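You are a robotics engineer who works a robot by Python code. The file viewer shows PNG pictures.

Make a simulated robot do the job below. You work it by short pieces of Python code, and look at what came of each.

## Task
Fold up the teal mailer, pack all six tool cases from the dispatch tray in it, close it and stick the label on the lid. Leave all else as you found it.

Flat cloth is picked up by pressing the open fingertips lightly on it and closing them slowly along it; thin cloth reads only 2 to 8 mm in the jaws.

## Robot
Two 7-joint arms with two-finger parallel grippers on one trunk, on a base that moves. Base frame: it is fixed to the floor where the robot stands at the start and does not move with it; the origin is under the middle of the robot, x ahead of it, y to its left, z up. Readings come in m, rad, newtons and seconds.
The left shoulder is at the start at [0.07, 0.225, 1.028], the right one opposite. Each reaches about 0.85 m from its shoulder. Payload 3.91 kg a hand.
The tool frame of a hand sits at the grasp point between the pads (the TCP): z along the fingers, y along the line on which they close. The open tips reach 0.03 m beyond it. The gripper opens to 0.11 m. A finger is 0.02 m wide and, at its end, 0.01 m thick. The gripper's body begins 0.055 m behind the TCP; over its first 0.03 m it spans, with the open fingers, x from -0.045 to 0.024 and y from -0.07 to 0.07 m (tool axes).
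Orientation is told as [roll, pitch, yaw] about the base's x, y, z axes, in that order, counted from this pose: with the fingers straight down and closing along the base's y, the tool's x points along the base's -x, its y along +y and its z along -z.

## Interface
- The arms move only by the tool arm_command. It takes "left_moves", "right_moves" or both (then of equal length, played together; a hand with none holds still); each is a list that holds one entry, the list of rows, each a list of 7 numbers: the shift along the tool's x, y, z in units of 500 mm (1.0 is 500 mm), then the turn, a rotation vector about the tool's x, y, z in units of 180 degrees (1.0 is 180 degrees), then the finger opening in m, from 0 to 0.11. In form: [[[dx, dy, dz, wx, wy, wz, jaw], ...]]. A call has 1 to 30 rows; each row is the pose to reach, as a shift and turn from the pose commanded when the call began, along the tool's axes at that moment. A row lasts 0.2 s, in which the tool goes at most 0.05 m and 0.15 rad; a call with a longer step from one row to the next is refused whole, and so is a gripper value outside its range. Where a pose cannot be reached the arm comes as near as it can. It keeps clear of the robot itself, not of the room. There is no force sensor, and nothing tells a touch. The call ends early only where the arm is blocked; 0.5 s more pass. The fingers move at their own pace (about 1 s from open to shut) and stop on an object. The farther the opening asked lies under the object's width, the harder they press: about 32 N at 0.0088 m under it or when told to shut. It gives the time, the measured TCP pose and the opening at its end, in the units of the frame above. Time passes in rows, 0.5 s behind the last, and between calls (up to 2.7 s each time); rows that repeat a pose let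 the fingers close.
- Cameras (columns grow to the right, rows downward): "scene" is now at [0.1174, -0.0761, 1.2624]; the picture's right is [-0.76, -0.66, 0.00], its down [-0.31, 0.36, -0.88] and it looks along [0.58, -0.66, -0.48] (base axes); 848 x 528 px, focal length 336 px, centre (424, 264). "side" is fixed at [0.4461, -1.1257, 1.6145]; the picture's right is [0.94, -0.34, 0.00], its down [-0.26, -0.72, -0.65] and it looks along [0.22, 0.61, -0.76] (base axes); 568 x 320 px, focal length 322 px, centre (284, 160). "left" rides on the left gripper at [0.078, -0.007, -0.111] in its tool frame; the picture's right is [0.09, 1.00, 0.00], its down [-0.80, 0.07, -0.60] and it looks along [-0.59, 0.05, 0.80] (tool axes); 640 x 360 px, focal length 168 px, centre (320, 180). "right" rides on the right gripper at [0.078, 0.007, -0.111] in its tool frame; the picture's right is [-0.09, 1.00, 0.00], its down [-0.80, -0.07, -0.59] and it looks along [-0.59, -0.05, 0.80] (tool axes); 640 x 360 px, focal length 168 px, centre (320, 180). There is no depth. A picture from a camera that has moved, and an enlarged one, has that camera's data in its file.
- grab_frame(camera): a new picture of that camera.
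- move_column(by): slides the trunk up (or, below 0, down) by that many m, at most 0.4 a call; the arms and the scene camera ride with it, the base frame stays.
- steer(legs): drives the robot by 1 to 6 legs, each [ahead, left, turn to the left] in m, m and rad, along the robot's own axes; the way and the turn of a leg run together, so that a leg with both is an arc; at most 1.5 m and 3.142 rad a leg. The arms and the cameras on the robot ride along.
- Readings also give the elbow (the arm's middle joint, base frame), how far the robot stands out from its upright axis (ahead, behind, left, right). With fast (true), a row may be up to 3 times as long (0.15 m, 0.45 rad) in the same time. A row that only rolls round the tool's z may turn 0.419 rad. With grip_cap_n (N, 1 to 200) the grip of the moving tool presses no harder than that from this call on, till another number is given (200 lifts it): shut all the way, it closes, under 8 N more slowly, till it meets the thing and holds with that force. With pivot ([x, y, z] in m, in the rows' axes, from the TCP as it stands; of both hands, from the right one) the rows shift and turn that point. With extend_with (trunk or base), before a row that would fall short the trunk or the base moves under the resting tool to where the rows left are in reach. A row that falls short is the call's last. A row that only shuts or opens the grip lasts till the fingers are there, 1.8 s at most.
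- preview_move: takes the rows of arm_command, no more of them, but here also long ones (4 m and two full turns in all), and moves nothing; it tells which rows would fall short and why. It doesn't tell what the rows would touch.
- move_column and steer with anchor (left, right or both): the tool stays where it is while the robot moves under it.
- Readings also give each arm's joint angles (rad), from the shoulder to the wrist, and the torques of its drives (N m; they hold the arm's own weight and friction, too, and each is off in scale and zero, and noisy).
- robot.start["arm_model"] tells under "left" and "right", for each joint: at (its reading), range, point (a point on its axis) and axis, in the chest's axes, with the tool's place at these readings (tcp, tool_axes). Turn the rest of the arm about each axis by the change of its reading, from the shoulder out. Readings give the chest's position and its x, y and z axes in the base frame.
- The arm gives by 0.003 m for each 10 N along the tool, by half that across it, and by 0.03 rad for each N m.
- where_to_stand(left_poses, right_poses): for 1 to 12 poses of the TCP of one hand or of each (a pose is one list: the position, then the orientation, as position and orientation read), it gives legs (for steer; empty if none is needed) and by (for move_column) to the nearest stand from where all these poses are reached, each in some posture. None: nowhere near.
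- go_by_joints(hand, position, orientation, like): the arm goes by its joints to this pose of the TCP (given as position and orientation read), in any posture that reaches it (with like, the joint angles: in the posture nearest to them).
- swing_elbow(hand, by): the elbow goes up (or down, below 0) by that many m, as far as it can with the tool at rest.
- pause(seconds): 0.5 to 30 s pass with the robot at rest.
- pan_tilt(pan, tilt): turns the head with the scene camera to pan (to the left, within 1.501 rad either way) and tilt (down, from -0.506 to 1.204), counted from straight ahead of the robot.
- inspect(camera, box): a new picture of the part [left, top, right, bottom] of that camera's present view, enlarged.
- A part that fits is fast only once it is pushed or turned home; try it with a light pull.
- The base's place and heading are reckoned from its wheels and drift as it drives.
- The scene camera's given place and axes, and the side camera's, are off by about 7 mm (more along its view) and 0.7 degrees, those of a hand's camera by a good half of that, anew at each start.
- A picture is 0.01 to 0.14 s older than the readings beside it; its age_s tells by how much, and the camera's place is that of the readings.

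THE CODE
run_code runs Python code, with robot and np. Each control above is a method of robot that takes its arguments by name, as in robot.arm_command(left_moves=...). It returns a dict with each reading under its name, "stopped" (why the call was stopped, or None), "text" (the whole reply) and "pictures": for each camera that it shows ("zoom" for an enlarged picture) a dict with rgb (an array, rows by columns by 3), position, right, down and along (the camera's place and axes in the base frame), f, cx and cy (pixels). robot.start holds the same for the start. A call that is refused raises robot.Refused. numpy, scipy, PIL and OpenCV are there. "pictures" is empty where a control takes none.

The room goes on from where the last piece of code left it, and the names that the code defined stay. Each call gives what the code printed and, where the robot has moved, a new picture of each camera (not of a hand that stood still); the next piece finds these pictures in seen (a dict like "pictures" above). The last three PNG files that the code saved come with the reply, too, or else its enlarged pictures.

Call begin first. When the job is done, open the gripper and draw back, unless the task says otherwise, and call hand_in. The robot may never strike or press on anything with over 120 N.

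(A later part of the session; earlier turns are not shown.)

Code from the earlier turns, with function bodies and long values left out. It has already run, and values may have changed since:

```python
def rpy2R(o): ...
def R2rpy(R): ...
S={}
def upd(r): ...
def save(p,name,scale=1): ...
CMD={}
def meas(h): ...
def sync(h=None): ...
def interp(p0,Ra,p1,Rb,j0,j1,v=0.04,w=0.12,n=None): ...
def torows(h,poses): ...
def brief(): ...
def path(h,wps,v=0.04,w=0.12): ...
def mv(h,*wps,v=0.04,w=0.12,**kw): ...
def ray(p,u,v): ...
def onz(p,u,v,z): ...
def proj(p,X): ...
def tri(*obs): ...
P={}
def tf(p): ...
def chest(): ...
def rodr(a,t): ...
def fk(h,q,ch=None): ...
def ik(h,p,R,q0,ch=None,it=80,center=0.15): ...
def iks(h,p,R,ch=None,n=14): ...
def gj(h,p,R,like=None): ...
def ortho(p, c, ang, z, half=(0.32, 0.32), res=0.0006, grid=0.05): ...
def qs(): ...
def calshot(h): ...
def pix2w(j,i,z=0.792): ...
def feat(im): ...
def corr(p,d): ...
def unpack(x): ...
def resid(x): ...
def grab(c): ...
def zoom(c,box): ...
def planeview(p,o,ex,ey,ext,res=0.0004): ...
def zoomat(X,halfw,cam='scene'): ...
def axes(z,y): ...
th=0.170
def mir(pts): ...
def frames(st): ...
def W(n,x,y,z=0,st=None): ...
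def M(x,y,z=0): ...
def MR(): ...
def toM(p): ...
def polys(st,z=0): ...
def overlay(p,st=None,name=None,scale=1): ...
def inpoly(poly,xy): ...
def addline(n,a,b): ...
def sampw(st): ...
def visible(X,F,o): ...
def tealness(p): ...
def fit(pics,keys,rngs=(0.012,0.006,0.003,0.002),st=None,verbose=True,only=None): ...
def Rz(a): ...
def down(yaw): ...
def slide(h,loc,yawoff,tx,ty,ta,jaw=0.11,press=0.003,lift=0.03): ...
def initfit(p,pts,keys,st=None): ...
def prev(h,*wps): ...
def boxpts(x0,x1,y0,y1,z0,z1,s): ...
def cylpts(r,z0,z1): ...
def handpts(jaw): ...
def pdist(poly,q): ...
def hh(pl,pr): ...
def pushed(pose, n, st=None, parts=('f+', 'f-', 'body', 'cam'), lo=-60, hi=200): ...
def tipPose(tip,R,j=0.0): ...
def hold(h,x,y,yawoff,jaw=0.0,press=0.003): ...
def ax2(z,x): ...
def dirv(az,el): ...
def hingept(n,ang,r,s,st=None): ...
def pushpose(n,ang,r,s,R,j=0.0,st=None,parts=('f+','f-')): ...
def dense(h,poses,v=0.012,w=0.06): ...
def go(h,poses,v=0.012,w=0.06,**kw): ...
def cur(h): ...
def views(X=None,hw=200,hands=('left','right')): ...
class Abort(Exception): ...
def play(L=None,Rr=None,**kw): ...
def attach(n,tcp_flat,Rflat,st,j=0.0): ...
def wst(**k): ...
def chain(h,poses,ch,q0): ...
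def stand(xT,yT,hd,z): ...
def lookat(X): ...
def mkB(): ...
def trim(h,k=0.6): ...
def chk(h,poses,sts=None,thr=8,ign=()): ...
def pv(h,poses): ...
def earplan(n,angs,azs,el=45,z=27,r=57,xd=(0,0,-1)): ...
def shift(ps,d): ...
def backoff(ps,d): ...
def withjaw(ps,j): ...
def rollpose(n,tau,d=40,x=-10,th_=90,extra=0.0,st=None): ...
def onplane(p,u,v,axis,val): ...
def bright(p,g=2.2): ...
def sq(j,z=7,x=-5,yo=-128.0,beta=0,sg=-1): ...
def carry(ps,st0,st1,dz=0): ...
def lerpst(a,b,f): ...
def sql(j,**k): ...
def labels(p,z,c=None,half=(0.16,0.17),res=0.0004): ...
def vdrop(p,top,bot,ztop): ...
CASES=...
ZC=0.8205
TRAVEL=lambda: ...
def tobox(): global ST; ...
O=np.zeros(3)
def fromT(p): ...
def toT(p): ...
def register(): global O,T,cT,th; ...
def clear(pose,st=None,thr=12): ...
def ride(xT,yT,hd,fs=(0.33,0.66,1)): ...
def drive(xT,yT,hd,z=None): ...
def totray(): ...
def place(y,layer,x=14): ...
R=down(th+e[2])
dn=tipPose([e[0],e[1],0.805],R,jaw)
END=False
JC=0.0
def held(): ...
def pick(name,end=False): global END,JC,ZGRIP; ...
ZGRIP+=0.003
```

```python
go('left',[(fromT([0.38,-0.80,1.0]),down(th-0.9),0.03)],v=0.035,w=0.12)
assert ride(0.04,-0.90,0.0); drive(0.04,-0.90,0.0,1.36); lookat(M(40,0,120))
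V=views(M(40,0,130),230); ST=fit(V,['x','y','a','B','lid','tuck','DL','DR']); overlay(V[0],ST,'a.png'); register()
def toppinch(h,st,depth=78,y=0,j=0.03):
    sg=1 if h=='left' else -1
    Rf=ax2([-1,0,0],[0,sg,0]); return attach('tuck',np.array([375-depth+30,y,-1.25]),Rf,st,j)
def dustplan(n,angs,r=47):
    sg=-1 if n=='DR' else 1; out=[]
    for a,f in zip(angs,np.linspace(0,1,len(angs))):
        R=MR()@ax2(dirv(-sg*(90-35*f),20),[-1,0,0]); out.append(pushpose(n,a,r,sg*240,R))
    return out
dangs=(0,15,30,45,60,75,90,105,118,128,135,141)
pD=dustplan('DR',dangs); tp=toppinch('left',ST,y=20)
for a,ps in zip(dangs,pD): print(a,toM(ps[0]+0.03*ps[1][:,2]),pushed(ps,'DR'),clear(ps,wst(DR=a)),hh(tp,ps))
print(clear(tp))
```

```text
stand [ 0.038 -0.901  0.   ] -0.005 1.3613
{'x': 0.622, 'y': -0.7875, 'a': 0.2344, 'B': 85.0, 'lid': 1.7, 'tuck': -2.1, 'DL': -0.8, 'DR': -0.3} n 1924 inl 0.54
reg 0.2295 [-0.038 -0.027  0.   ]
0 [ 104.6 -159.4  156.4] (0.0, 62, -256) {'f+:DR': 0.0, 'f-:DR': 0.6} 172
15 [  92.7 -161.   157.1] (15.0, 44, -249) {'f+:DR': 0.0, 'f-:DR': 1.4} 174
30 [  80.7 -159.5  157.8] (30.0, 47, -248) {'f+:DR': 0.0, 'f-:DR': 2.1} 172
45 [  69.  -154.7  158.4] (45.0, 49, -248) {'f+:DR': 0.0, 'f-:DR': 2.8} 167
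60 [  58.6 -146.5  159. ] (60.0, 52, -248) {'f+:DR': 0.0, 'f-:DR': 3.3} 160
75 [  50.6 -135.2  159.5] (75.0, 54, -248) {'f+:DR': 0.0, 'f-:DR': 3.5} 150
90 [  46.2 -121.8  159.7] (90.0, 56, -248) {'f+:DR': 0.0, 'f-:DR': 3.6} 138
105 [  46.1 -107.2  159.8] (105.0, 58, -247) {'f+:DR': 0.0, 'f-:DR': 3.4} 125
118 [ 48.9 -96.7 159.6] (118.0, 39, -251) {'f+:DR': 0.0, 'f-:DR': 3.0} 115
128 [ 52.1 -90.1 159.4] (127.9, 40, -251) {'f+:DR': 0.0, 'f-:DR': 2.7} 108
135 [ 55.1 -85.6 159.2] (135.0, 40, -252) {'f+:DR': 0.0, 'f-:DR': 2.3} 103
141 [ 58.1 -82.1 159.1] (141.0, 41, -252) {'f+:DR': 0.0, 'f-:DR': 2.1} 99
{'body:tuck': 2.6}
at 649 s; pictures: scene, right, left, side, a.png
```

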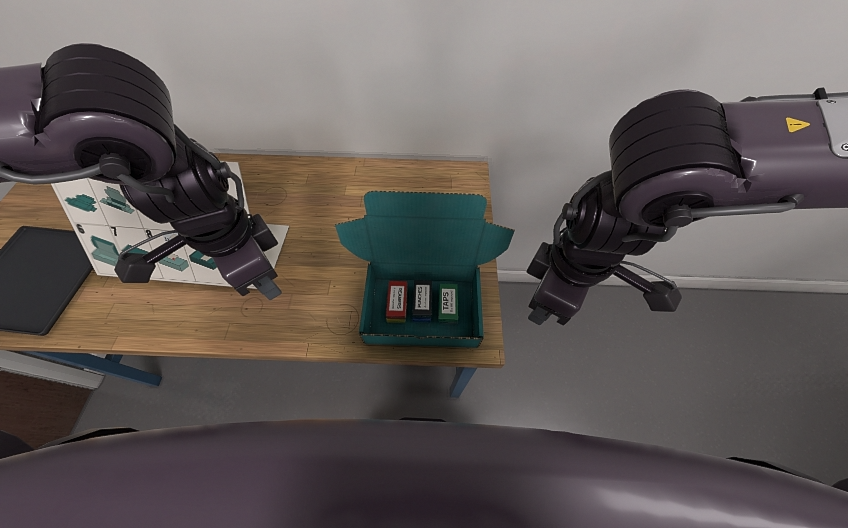

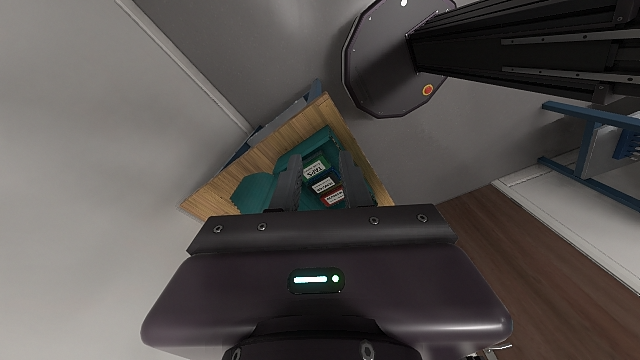

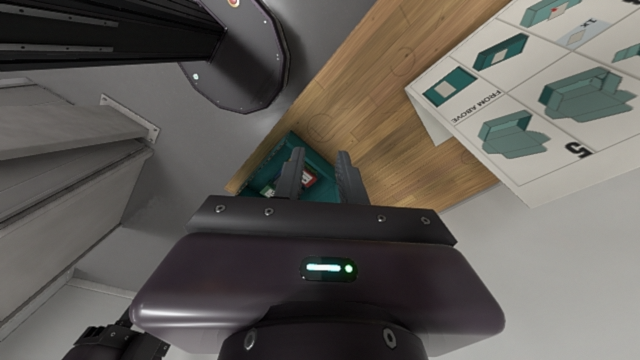

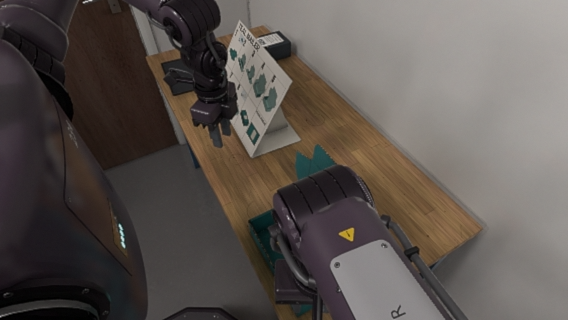

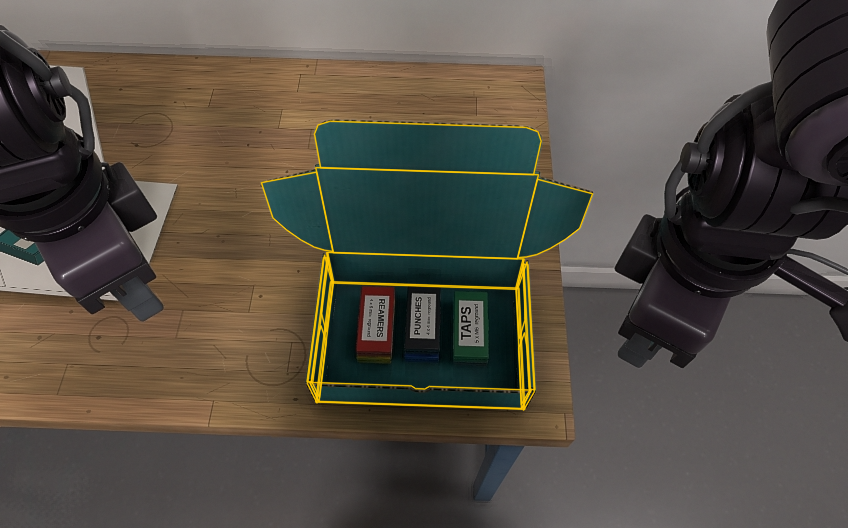

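```python
ST.update(tuck=0.,DL=0.,DR=0.,lid=1.0,B=85.3)
tp=toppinch('left',ST,y=20,depth=76); pD=dustplan('DR',dangs)
wl=[(M(0,80,350),tp[1],0.03),backoff(tp,100)]
wr=[tipPose(M(0,-250,190),MR()@ax2(dirv(90,45),[-1,0,-0.5])),shift(pD[0],[-40,-60,5]),shift(pD[0],[12,-55,0]),shift(pD[0],[12,0,0])]
chk('left',dense('left',wl+[tp],0.02,0.1)); chk('right',dense('right',wr,0.02,0.1)); assert pv('left',wl+[tp]) and pv('right',wr+pD)
go('left',wl,v=0.035,w=0.12); trim('left'); go('right',wr,v=0.03,w=0.12); trim('right')
go('left',[tp],v=0.02); mv('left',(None,None,0.0)); mv('left',(None,)); brief()
go('right',pD,v=0.012,w=0.08); brief()
V=views(M(60,-40,150),200); st=fit(V,['x','y','a','B','lid','DR'],st=wst(DR=140)); overlay(V[0],st,'a.png')
go('right',pD[4:-1][::-1],v=0.015,w=0.08)
V=views(M(60,-40,150),200); st=fit(V,['x','y','a','B','lid','DR'],st=wst(DR=92)); overlay(V[0],st,'b.png')
```

```text
chk left {'body:tuck': (4.3, 20)}
chk right {}
PREV every row is in reach
PREV every row is in reach
left [ 0.712 -0.747  1.045] [-0.069  0.004 -1.335] jaw 0.0026 err [-1.4 -2.  -2.6]
right [ 0.78  -0.945  0.97 ] [ 1.221 -0.006  0.235] jaw 0.0 err [ 0.3 -0.9  0.6]
left [ 0.711 -0.744  1.047] [-0.073  0.003 -1.342] jaw 0.0026 err [-2.4  1.  -0.7]
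right [ 0.686 -0.88   0.971] [ 1.212 -0.22  -0.307] jaw 0.0 err [-2.   0.3 -0.4]
{'x': 0.6175, 'y': -0.7847, 'a': 0.2211, 'B': 85.8, 'lid': -0.2, 'DR': 142.2} n 2009 inl 0.56
{'x': 0.6201, 'y': -0.7866, 'a': 0.23, 'B': 84.2, 'lid': 1.8, 'DR': 94.7} n 2188 inl 0.59
at 667 s; pictures: scene, right, left, side, a.png, b.png
```

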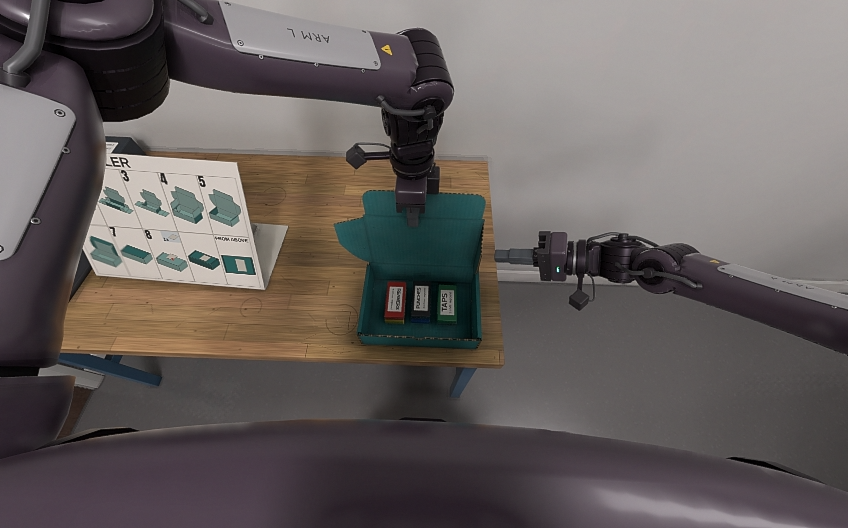

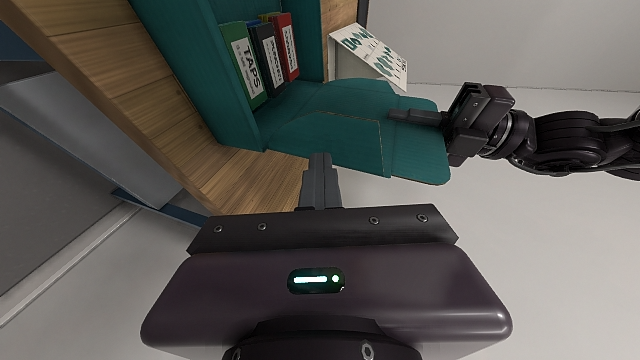

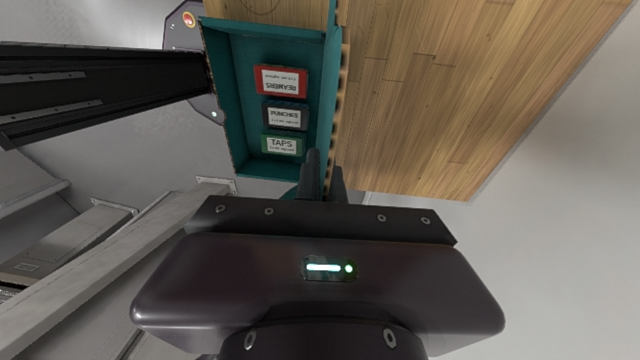

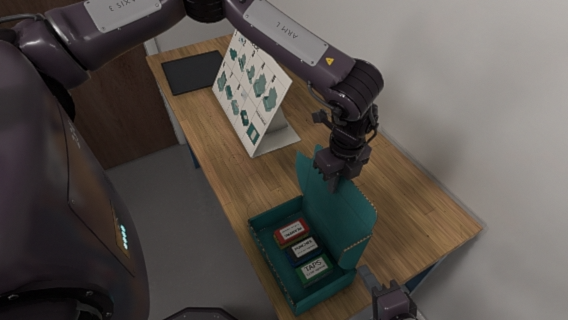

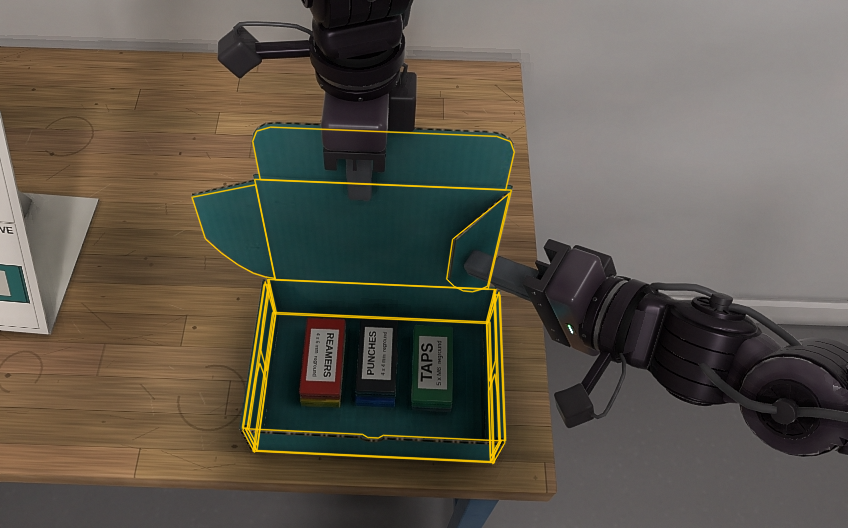

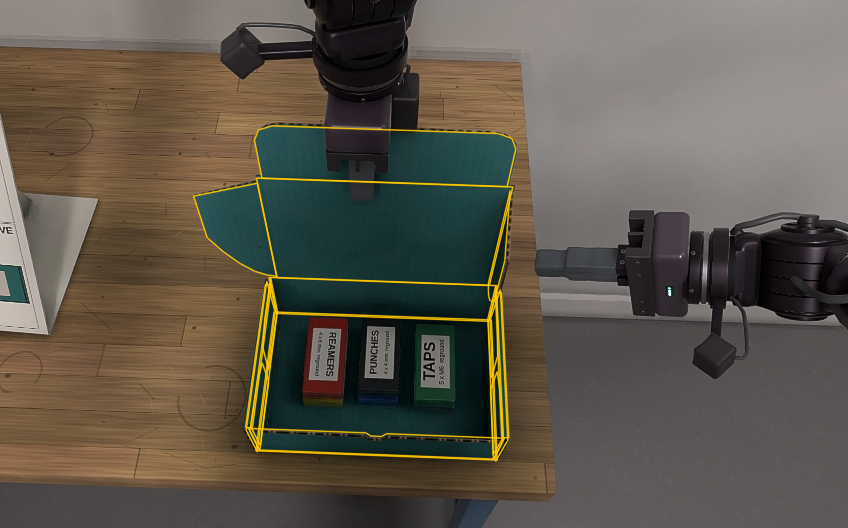

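```python
mv('left',(None,None,0.03)); go('left',[backoff(cur('left'),100)],v=0.025)
go('right',[shift(cur('right'),[-20,-50,30])],v=0.025)
V=views(M(60,0,130),220); ST=fit(V,['x','y','a','B','lid','DR'],st=wst(DR=93))
def dustplan(n,angs,r=47,el=20):
    sg=-1 if n=='DR' else 1
    return [pushpose(n,a,r,sg*238,MR()@ax2(dirv(-sg*(90-35*f),el),[-1,0,0])) for a,f in zip(angs,np.linspace(0,1,len(angs)))]
pD=dustplan('DL',dangs,el=48); tp=toppinch('right',ST,y=-25,depth=76)
for a,ps in list(zip(dangs,pD))[::2]+[(141,pD[-1])]: print(a,pushed(ps,'DL'),clear(ps,wst(DL=a)),hh(tp,ps))
wl=[(M(20,170,330),down(ST['a']-0.8),0.0),shift(pD[0],[-40,25,90]),shift(pD[0],[14,22,75]),shift(pD[0],[14,0,0])]
wr=[(M(0,-200,300),down(ST['a']+0.9),0.03),(M(20,-100,360),tp[1],0.03),backoff(tp,100)]
chk('left',dense('left',wl,0.02,0.1)); chk('right',dense('right',wr+[tp],0.02,0.1)); pv('left',wl+pD); pv('right',wr+[tp])
```

```text
{'x': 0.6204, 'y': -0.7865, 'a': 0.2303, 'B': 83.5, 'lid': 2.9, 'DR': 94.6} n 2455 inl 0.53
0 (0.0, 61, 277) {'f+:DL': 1.8, 'f-:DL': 0.0} 158
30 (30.1, 43, 243) {'f+:DL': 4.0, 'f-:DL': 0.0} 159
60 (60.0, 50, 243) {'f+:DL': 6.7, 'f-:DL': 0.0} 149
90 (90.0, 56, 242) {'f+:DL': 7.6, 'f-:DL': 0.0} 130
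118 (118.0, 41, 247) {'f+:DL': 6.6, 'f-:DL': 0.0} 110
135 (135.0, 43, 247) {'f+:DL': 5.3, 'f-:DL': 0.0} 98
141 (141.0, 45, 248) {'f+:DL': 4.7, 'f-:DL': 0.0} 93
chk left {}
chk right {'body:tuck': (4.3, 33)}
PREV every row is in reach
PREV right hand would fall short: row 3, 4 (row 3: the arm would meet the other arm; short by 0.081 m and 0.0 rad; no clear posture reaches the last pose from here; it does with the base 0.1 m ahead and 0.0 to the left; it does with the tool turned by [0.279, 0.436, -0.017] rad about the base axes; with extend_with the robot looks for a place from which the rows are in reach)
at 670 s; pictures: scene, right, left, side, 779_zoom.png
```

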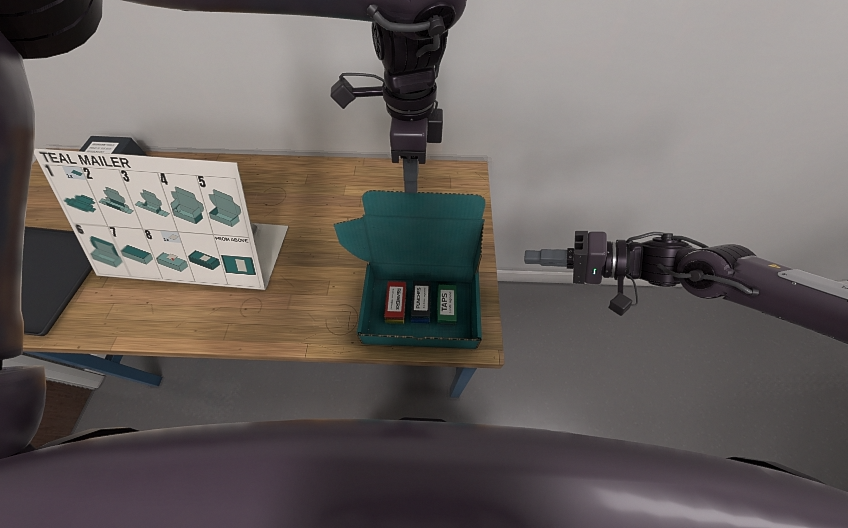

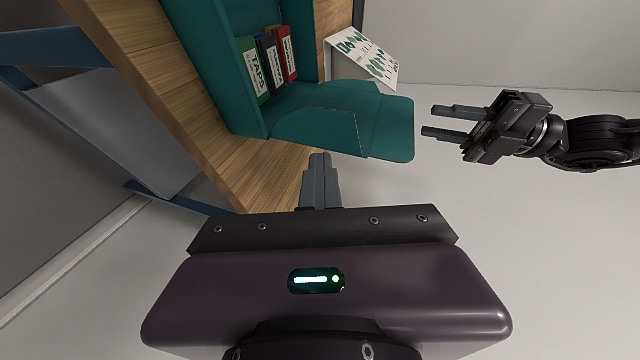

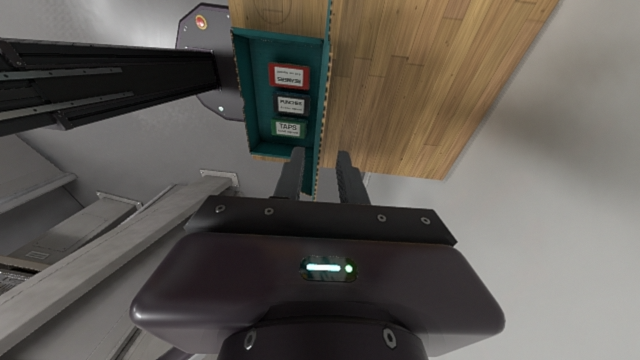

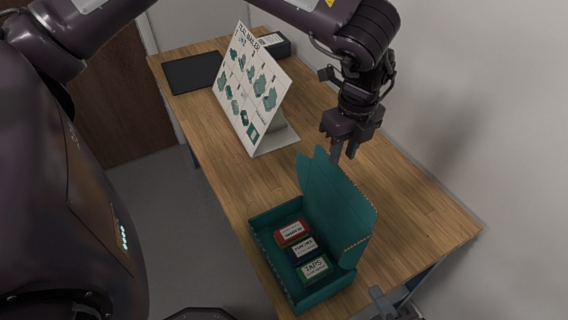

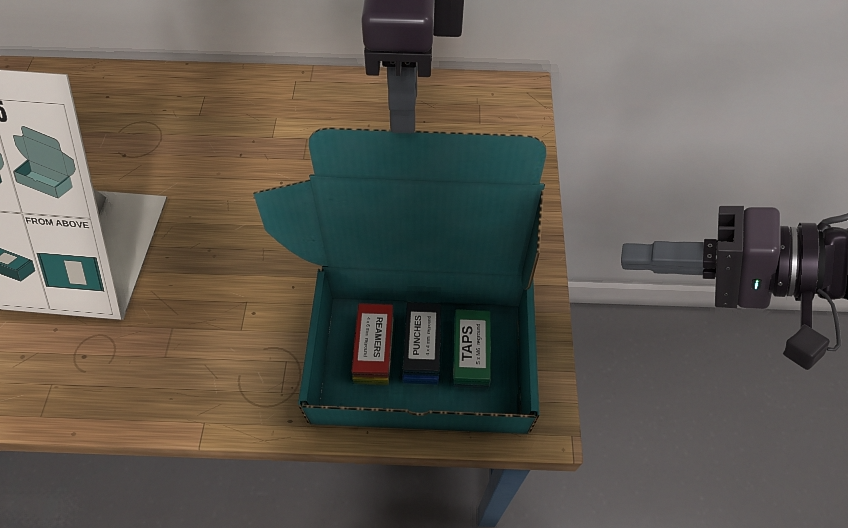

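```python
go('left',wl[:2],v=0.03,w=0.12); assert pv('right',wr+[tp])
go('right',wr,v=0.035,w=0.12); trim('right'); go('right',[tp],v=0.02); mv('right',(None,None,0.0)); mv('right',(None,))
go('left',wl[2:],v=0.02,w=0.12); trim('left'); brief()
go('left',pD,v=0.012,w=0.08); brief()
V=views(M(60,40,150),200); st=fit(V,['x','y','a','B','lid','DL'],st=wst(DL=140)); overlay(V[0],st,'a.png')
go('left',pD[4:-1][::-1],v=0.015,w=0.08)
V=views(M(60,40,150),200); st=fit(V,['x','y','a','B','lid','DL','DR'],st=wst(DL=92)); overlay(V[0],st,'b.png')
```

```text
PREV every row is in reach
left [ 0.7   -0.585  0.978] [-0.735  0.002  0.232] jaw 0.0002 err [ 0.2 -0.2 -0.3]
right [ 0.722 -0.789  1.048] [0.066 0.004 1.797] jaw 0.0024 err [-1.7 -1.2  0.3]
left [ 0.638 -0.675  0.981] [-0.67  -0.311  0.479] jaw 0.0002 err [-3.   1.  -0.1]
right [ 0.724 -0.791  1.048] [0.069 0.004 1.809] jaw 0.0024 err [-0.4 -2.9  0.6]
{'x': 0.619, 'y': -0.7912, 'a': 0.2465, 'B': 85.7, 'lid': -1.0, 'DL': 138.5} n 2196 inl 0.64
{'x': 0.6199, 'y': -0.7883, 'a': 0.2366, 'B': 85.0, 'lid': 0.3, 'DL': 91.9, 'DR': 94.4} n 2339 inl 0.59
at 692 s; pictures: scene, right, left, side, a.png, b.png
```

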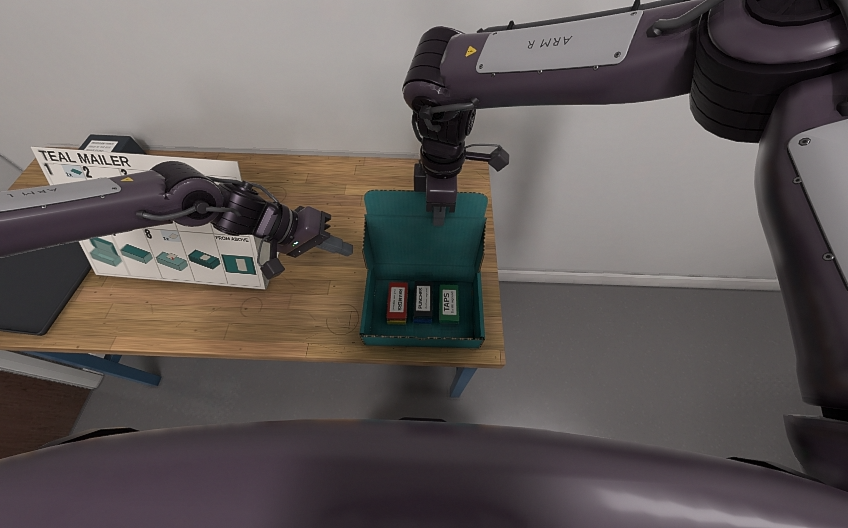

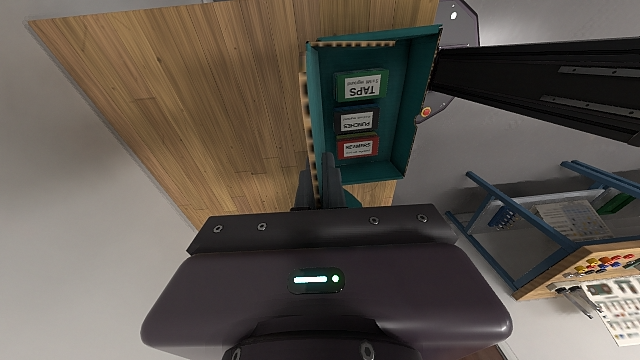

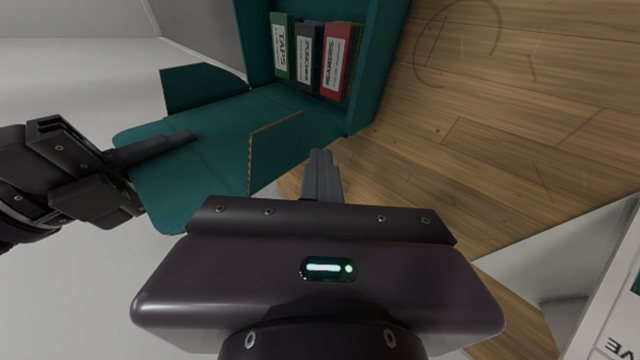

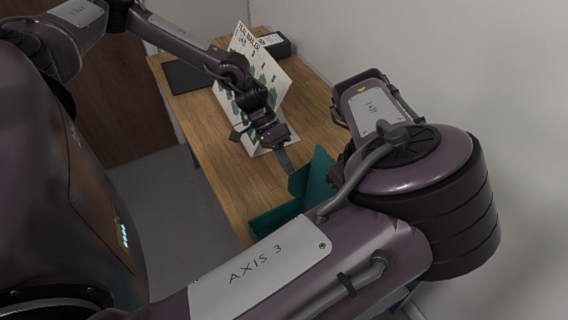

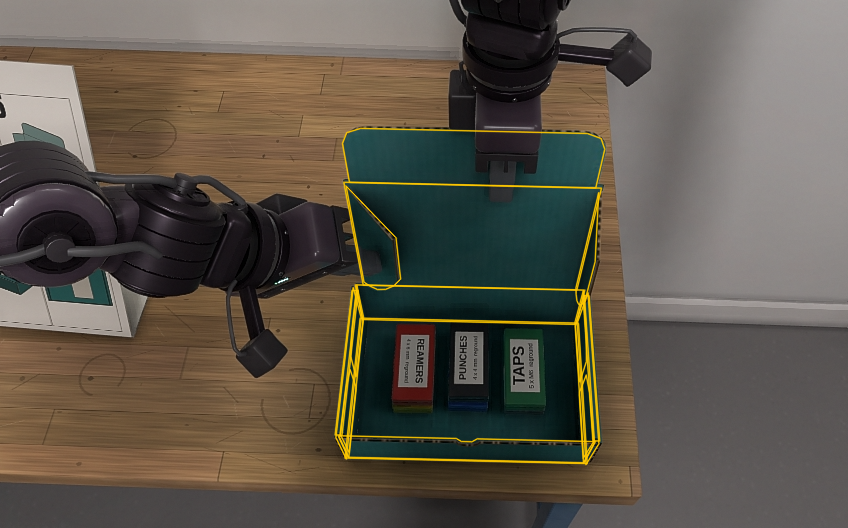

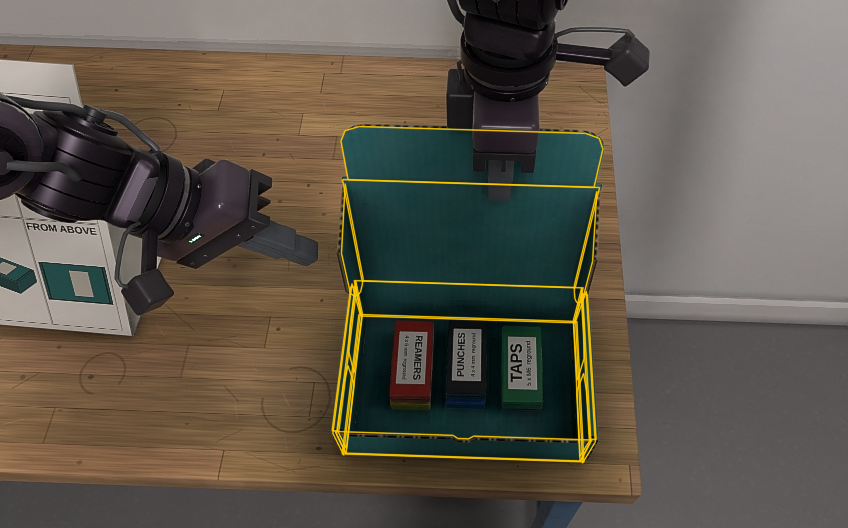

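```python
ST=dict(st)
last=pushpose('DL',145.5,47,238,pD[-1][1])
go('left',pD[5:]+[last],v=0.012,w=0.08)
V=views(M(60,40,150),200); st=fit(V,['x','y','a','B','lid','DL'],st=wst(DL=142))
go('left',pD[4:][::-1],v=0.015,w=0.08)
V=views(M(60,40,150),200); st=fit(V,['x','y','a','B','lid','DL','DR'],st=wst(DL=93))
zl=zoomat(M(60,114,120),60); zr=zoomat(M(60,-114,120),60); save(bright(zl,1.8),'a.png'); save(bright(zr,1.8),'b.png')
zc=zoom('right',[290,10,460,110]); save(bright(zc,1.6),'c.png')
```

```text
{'x': 0.6205, 'y': -0.7883, 'a': 0.235, 'B': 84.4, 'lid': 1.1, 'DL': 142.0} n 2207 inl 0.61
{'x': 0.6206, 'y': -0.7878, 'a': 0.2356, 'B': 84.4, 'lid': 1.2, 'DL': 98.6, 'DR': 94.2} n 2360 inl 0.59
at 697 s; pictures: scene, side, a.png, b.png, c.png
```

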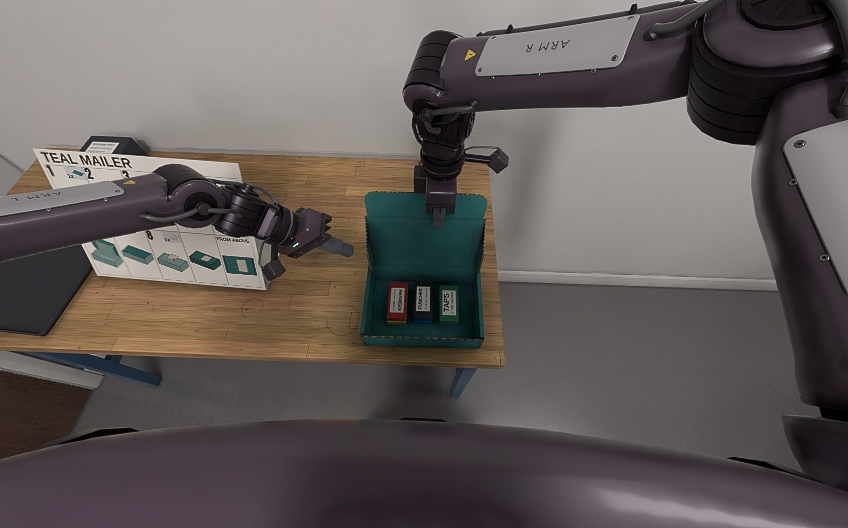

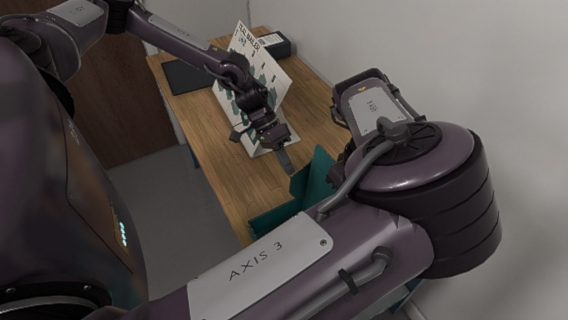

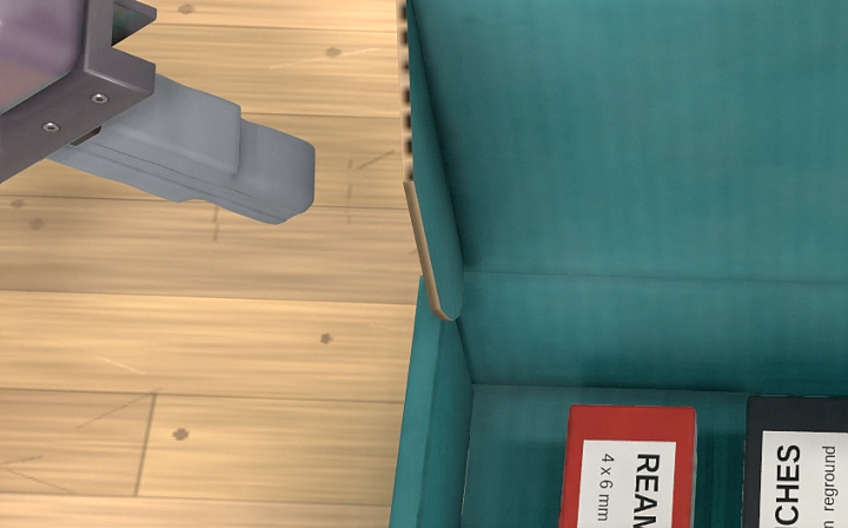

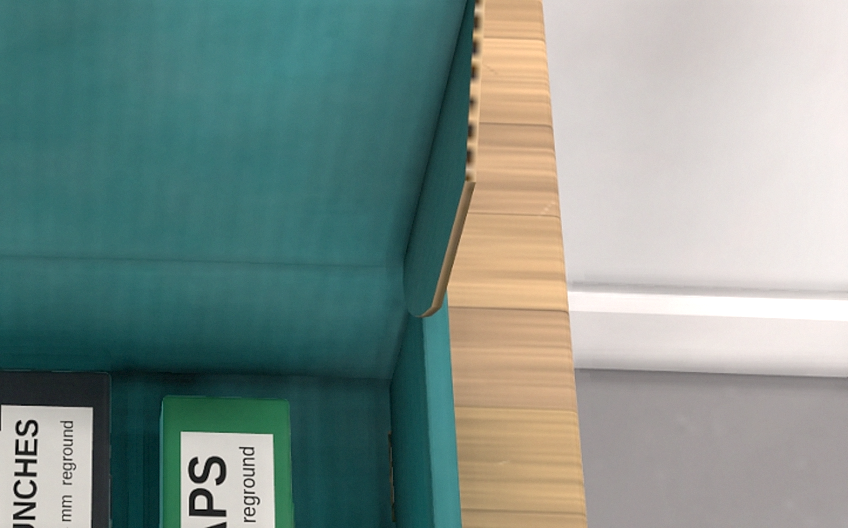

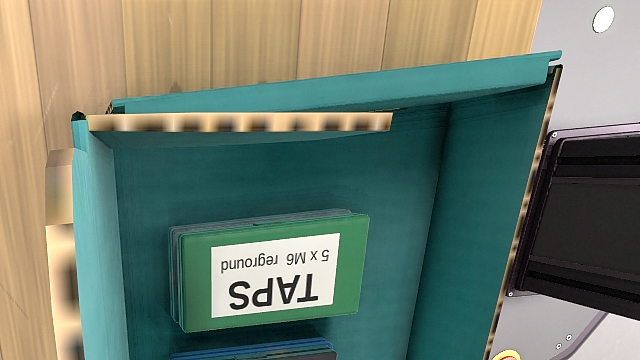

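```python
ST=dict(st); ST.update(DL=95.,DR=94.)
go('left',[shift(cur('left'),[-60,25,20])],v=0.025)
mv('right',(None,None,0.02)); tp=toppinch('right',ST,y=-25,depth=44,j=0.02); go('right',[tp],v=0.015); trim('right')
tang=(10,20,32,45,58,70,80,90,97,103)
pT=[toppinch('right',wst(tuck=a,lid=ST['lid']+2*a/103),y=-25,depth=44,j=0.0) for a in tang]
chk('right',pT,[wst(tuck=a) for a in tang],ign=('f+:tuck','f-:tuck')); print([hh(cur('left'),p) for p in pT[::3]]); assert pv('right',pT)
mv('right',(None,None,0.0)); mv('right',(None,))
go('right',pT,v=0.015,w=0.08); brief(); qs()
V=views(M(40,0,170),220); st=fit(V,['x','y','a','B','lid','tuck'],st=wst(tuck=100,lid=3)); overlay(V[0],st,'a.png'); overlay(V[1],st,'b.png',1.5)
```

```text
chk right {}
[186, 167, 155, 145]
PREV right hand would fall short: row 7, 8, 9, 10 (row 7: joint 5 at its end (1 is at the shoulder); short by 0.009 m and 0.175 rad; another posture of the arm reaches the last pose; with extend_with the robot looks for a place from which the rows are in reach)
Traceback (most recent call last):
  File "code87", line 7, in <module>
    chk('right',pT,[wst(tuck=a) for a in tang],ign=('f+:tuck','f-:tuck')); print([hh(cur('left'),p) for p in pT[::3]]); assert pv('right',pT)
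                                                                                                                               ~~^^^^^^^^^^^^
AssertionError
at 700 s; pictures: scene, right, left, side
```

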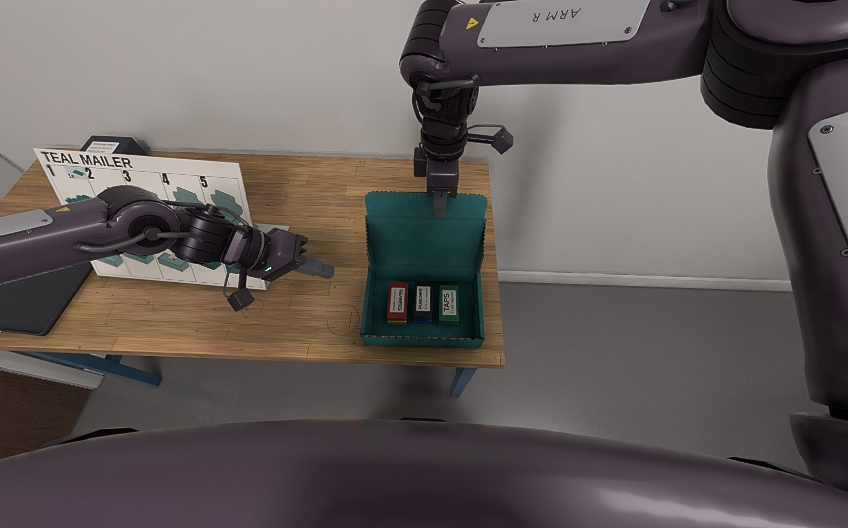

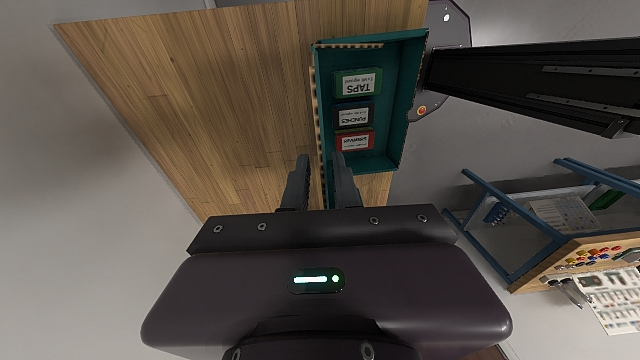

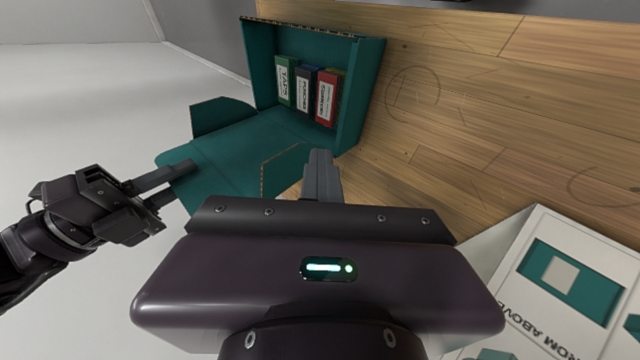

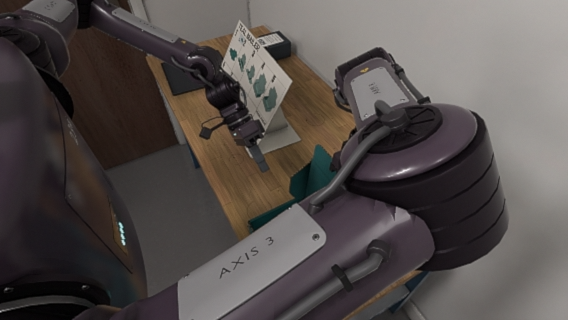

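```python
def tuckpinch(st,diag,y=-25,r=24,j=0.0):
    d=np.radians(diag); zf=np.array([-np.cos(d),np.sin(d),0]); Rf=ax2(zf,[0,-1,0]); return attach('tuck',np.array([311+r,y,-1.25])-30*zf,Rf,st,j)
for diag in (25,40,55):
    pT=[tuckpinch(wst(tuck=a,lid=ST['lid']+2*a/103),diag) for a in (0,)+tang]
    print(diag); chk('right',pT,[wst(tuck=a) for a in (0,)+tang],ign=('f+:tuck','f-:tuck'))
    if pv('right',pT): break
```

```text
25
chk right {}
PREV every row is in reach
at 700 s; pictures: scene, side
```

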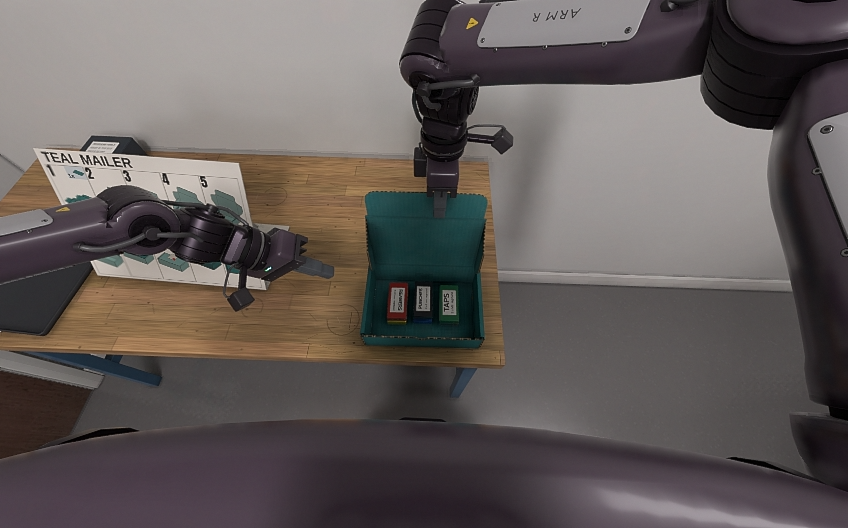

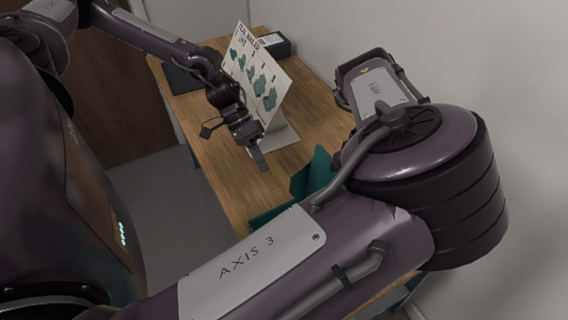

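```python
pT=[tuckpinch(wst(tuck=a,lid=ST['lid']+2*a/103),30) for a in (0,)+tang]
chk('right',pT,[wst(tuck=a) for a in (0,)+tang],ign=('f+:tuck','f-:tuck')); assert pv('right',pT)
go('right',[withjaw(pT[0],0.02)],v=0.015,w=0.08); trim('right'); mv('right',(None,None,0.0)); mv('right',(None,)); print(S['right_grip_width'])
go('right',pT[1:],v=0.015,w=0.08); brief(); qs()
V=views(M(40,0,170),220); st=fit(V,['x','y','a','B','lid','tuck'],st=wst(tuck=100,lid=3)); overlay(V[0],st,'a.png'); overlay(V[1],st,'b.png',1.5)
```

```text
chk right {}
PREV every row is in reach
0.0024
left [ 0.572 -0.602  1.004] [-0.729 -0.114  0.33 ] jaw 0.0002 err [-3.  -2.1  2.4]
right [ 0.675 -0.818  1.022] [-1.734  0.093  2.324] jaw 0.0024 err [ 0.5 -1.8  1.2]
qL [ 1.435  1.318 -1.96   1.957 -0.553  0.286  2.243] qR [ 0.759  0.6   -2.016  1.632  1.267 -0.112 -0.827]
{'x': 0.6313, 'y': -0.7865, 'a': 0.2365, 'B': 85.2, 'lid': 5.3, 'tuck': 100.8} n 2010 inl 0.62
at 709 s; pictures: scene, right, side, a.png, b.png
```

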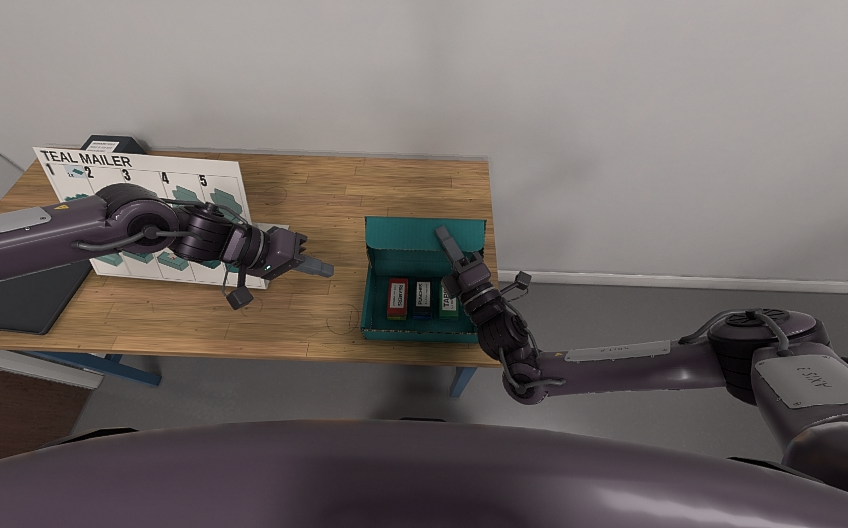

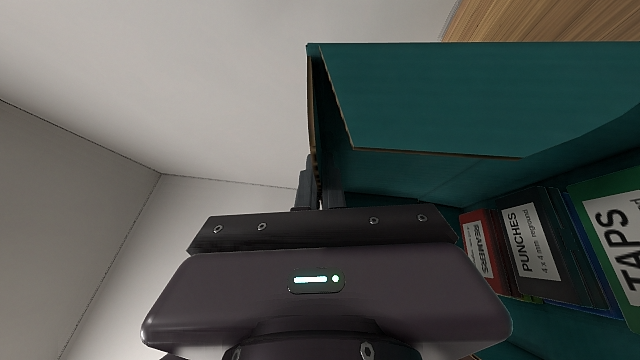

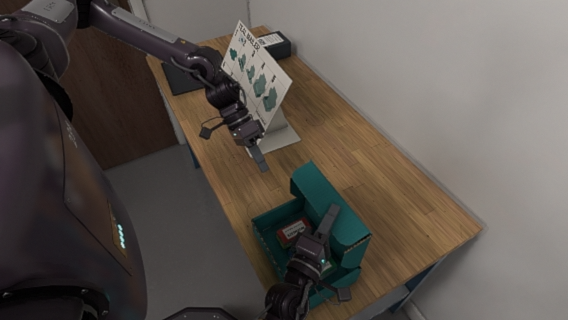

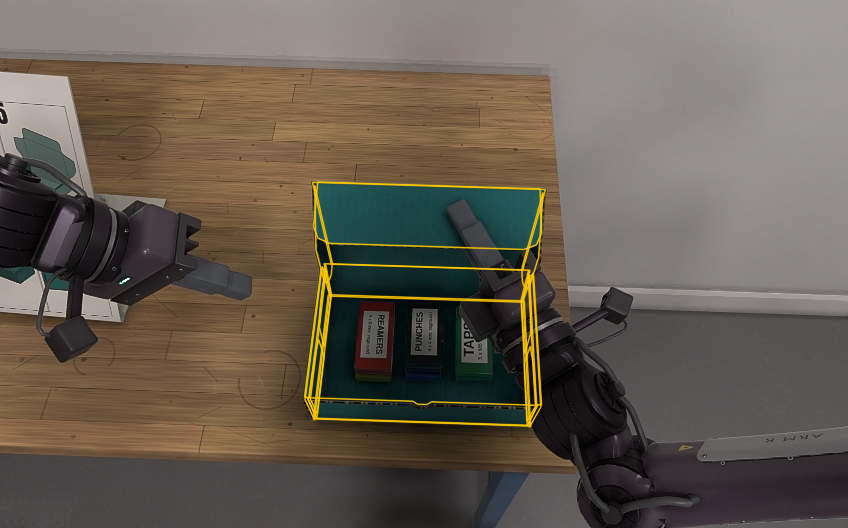

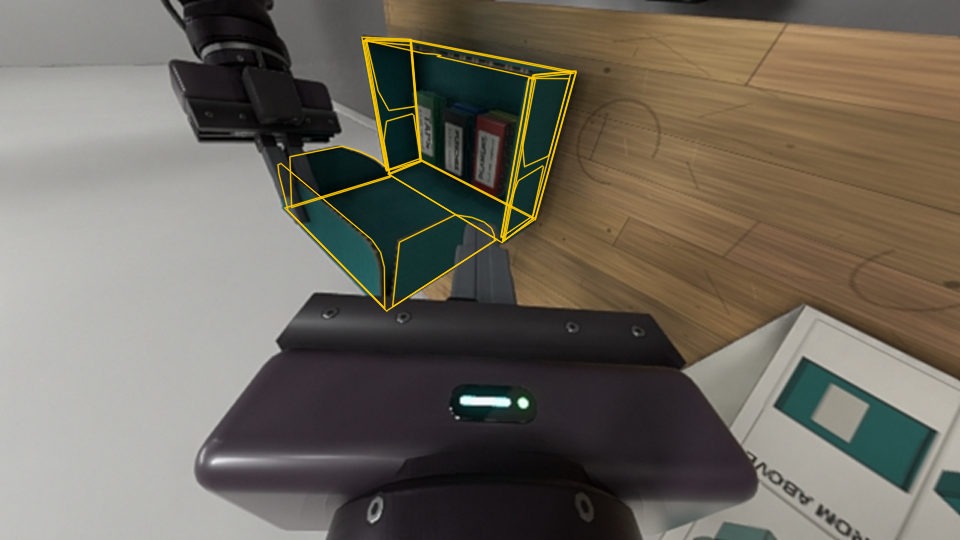

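```python
ST=dict(st); R_,t_=frames(ST)['tuck']; ps=cur('right'); loc=(R_.T@(ps[0]-t_)*1000,R_.T@ps[1])
back=[attach('tuck',loc[0],loc[1],wst(tuck=a,lid=l),0.0) for a,l in ((90,4.5),(80,3.5),(70,3))]
go('right',back,v=0.015,w=0.08); mv('right',(None,None,0.03)); go('right',[backoff(cur('right'),65)],v=0.02)
V=views(M(40,0,170),220); ST=fit(V,['x','y','a','B','lid','tuck'],st=wst(tuck=68,lid=3)); overlay(V[1],ST,'b.png',1.5)
def lidpose(lam,r=128,y=-10,R=None):
    return pushpose('lid',lam,r,-y,R,j=0.0)
Rd=down(ST['a']+np.pi/2)
lams=(5,15,25,35,45,55,63,70)
pL=[lidpose(l,R=Rd) for l in lams]
for l,ps in zip(lams,pL): print(l,toM(ps[0]+0.03*ps[1][:,2]),pushed(ps,'lid'),clear(ps,wst(lid=l)),np.round(toM(W('tuck',375,0,0,wst(lid=l)))))
wr=[(M(-20,-60,340),MR()@ax2(dirv(50,45),[0.5,-1,0]),0.0),(M(70,-20,345),Rd,0.0),shift(pL[0],[22,0,105]),shift(pL[0],[22,0,0])]
chk('right',dense('right',wr,0.02,0.1)); pv('right',wr+pL)
```

```text
{'x': 0.6309, 'y': -0.7868, 'a': 0.2377, 'B': 84.2, 'lid': 3.0, 'tuck': 64.7} n 2506 inl 0.56
5 [106.2 -10.  196.4] (5.0, 157, 6) {'f+:lid': 0.1, 'f+:tuck': 0.8} [ 33.   0. 255.]
15 [ 79.2 -10.  197.3] (15.0, 129, 8) {'f+:lid': 0.0, 'f+:tuck': 1.6, 'f-:lid': 9.9} [  1.   0. 243.]
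25 [ 56.7 -10.  193.6] (25.0, 131, 8) {'f+:lid': 0.0, 'f+:tuck': 6.2, 'f-:lid': 9.4} [-27.   0. 225.]
35 [ 35.1 -10.  185.9] (35.0, 132, 5) {'f+:lid': 0.0, 'f+:tuck': 10.9, 'f-:lid': 8.7} [-52.   0. 202.]
45 [ 14.8 -10.  174.3] (45.0, 134, 7) {'f+:lid': 0.0, 'f-:lid': 7.6} [-73.  -0. 176.]
55 [ -3.1 -10.  159.1] (55.0, 135, 7) {'f+:lid': 0.0, 'f-:lid': 6.5} [-90.   0. 146.]
63 [-15.3 -10.  144.5] (63.0, 136, 3) {'f+:lid': 0.0, 'f-:lid': 5.4} [-98.  -0. 121.]
70 [-24.2 -10.  130.4] (70.0, 137, 3) {'f+:lid': 0.0, 'f-:lid': 4.3} [-103.    0.   98.]
chk right {}
PREV every row is in reach
at 714 s; pictures: scene, right, side, b.png
```

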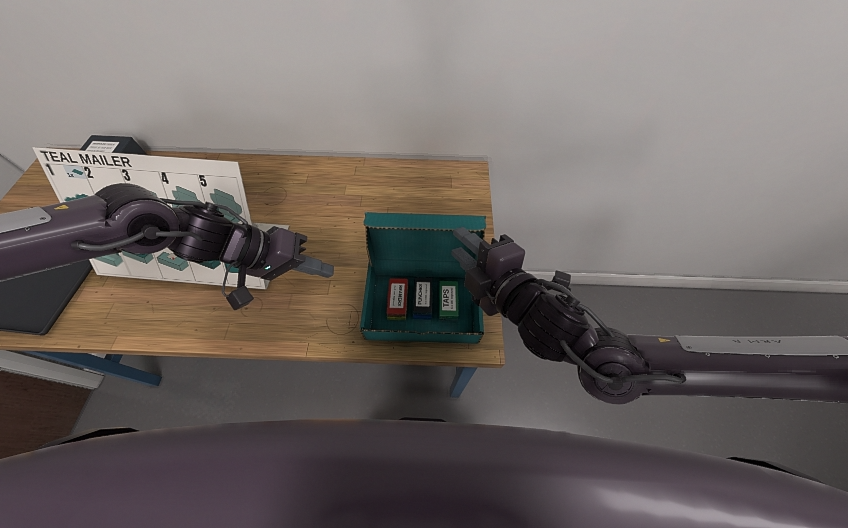

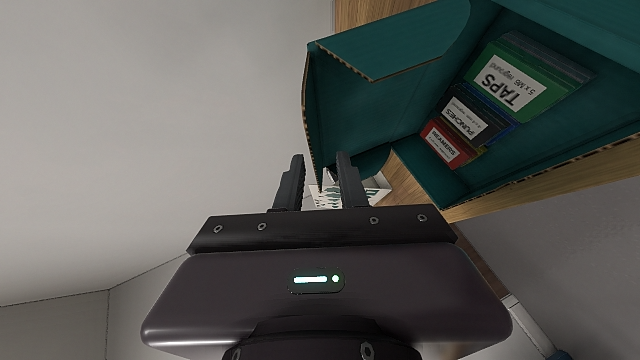

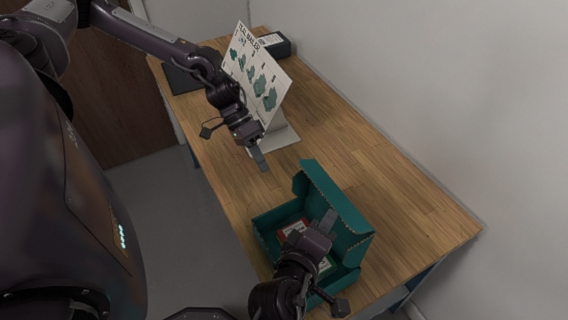

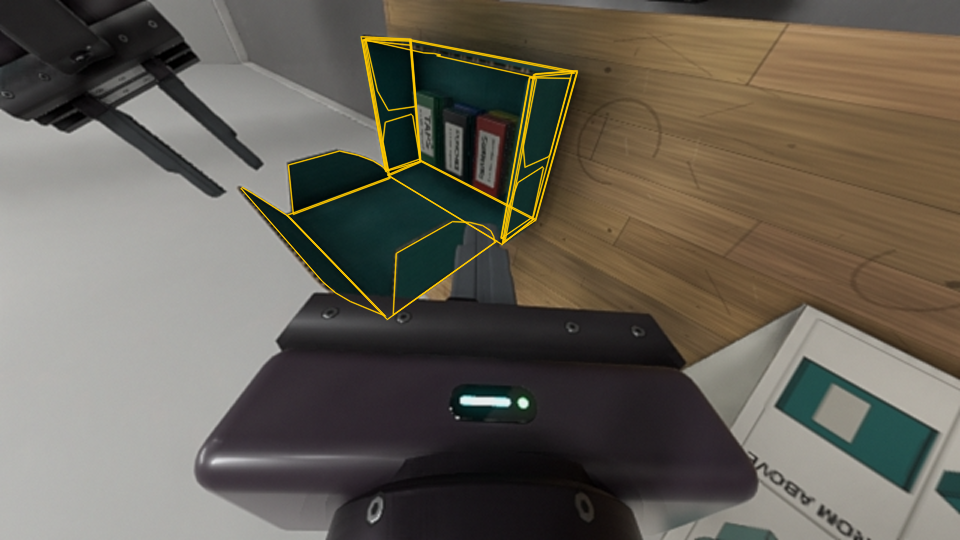

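```python
go('right',wr,v=0.03,w=0.12); trim('right'); go('right',pL[:5],v=0.012); brief()
V=views(M(10,0,110),170); st=fit(V,['x','y','a','B','lid','tuck'],st=wst(lid=44)); overlay(V[1],st,'b.png',1.5); save(bright(V[0],1.7),'a.png'); save(bright(V[2],1.6),'c.png',1.3)
```

```text
left [ 0.572 -0.602  1.003] [-0.729 -0.114  0.33 ] jaw 0.0002 err [-2.8 -2.7  1.9]
right [ 0.649 -0.793  1.005] [-0.001 -0.003  1.809] jaw 0.0 err [ 1.1 -0.4 -0.9]
{'x': 0.6297, 'y': -0.7873, 'a': 0.2329, 'B': 89.8, 'lid': 35.2, 'tuck': 68.8} n 1663 inl 0.64
at 721 s; pictures: scene, right, side, b.png, a.png, c.png
```

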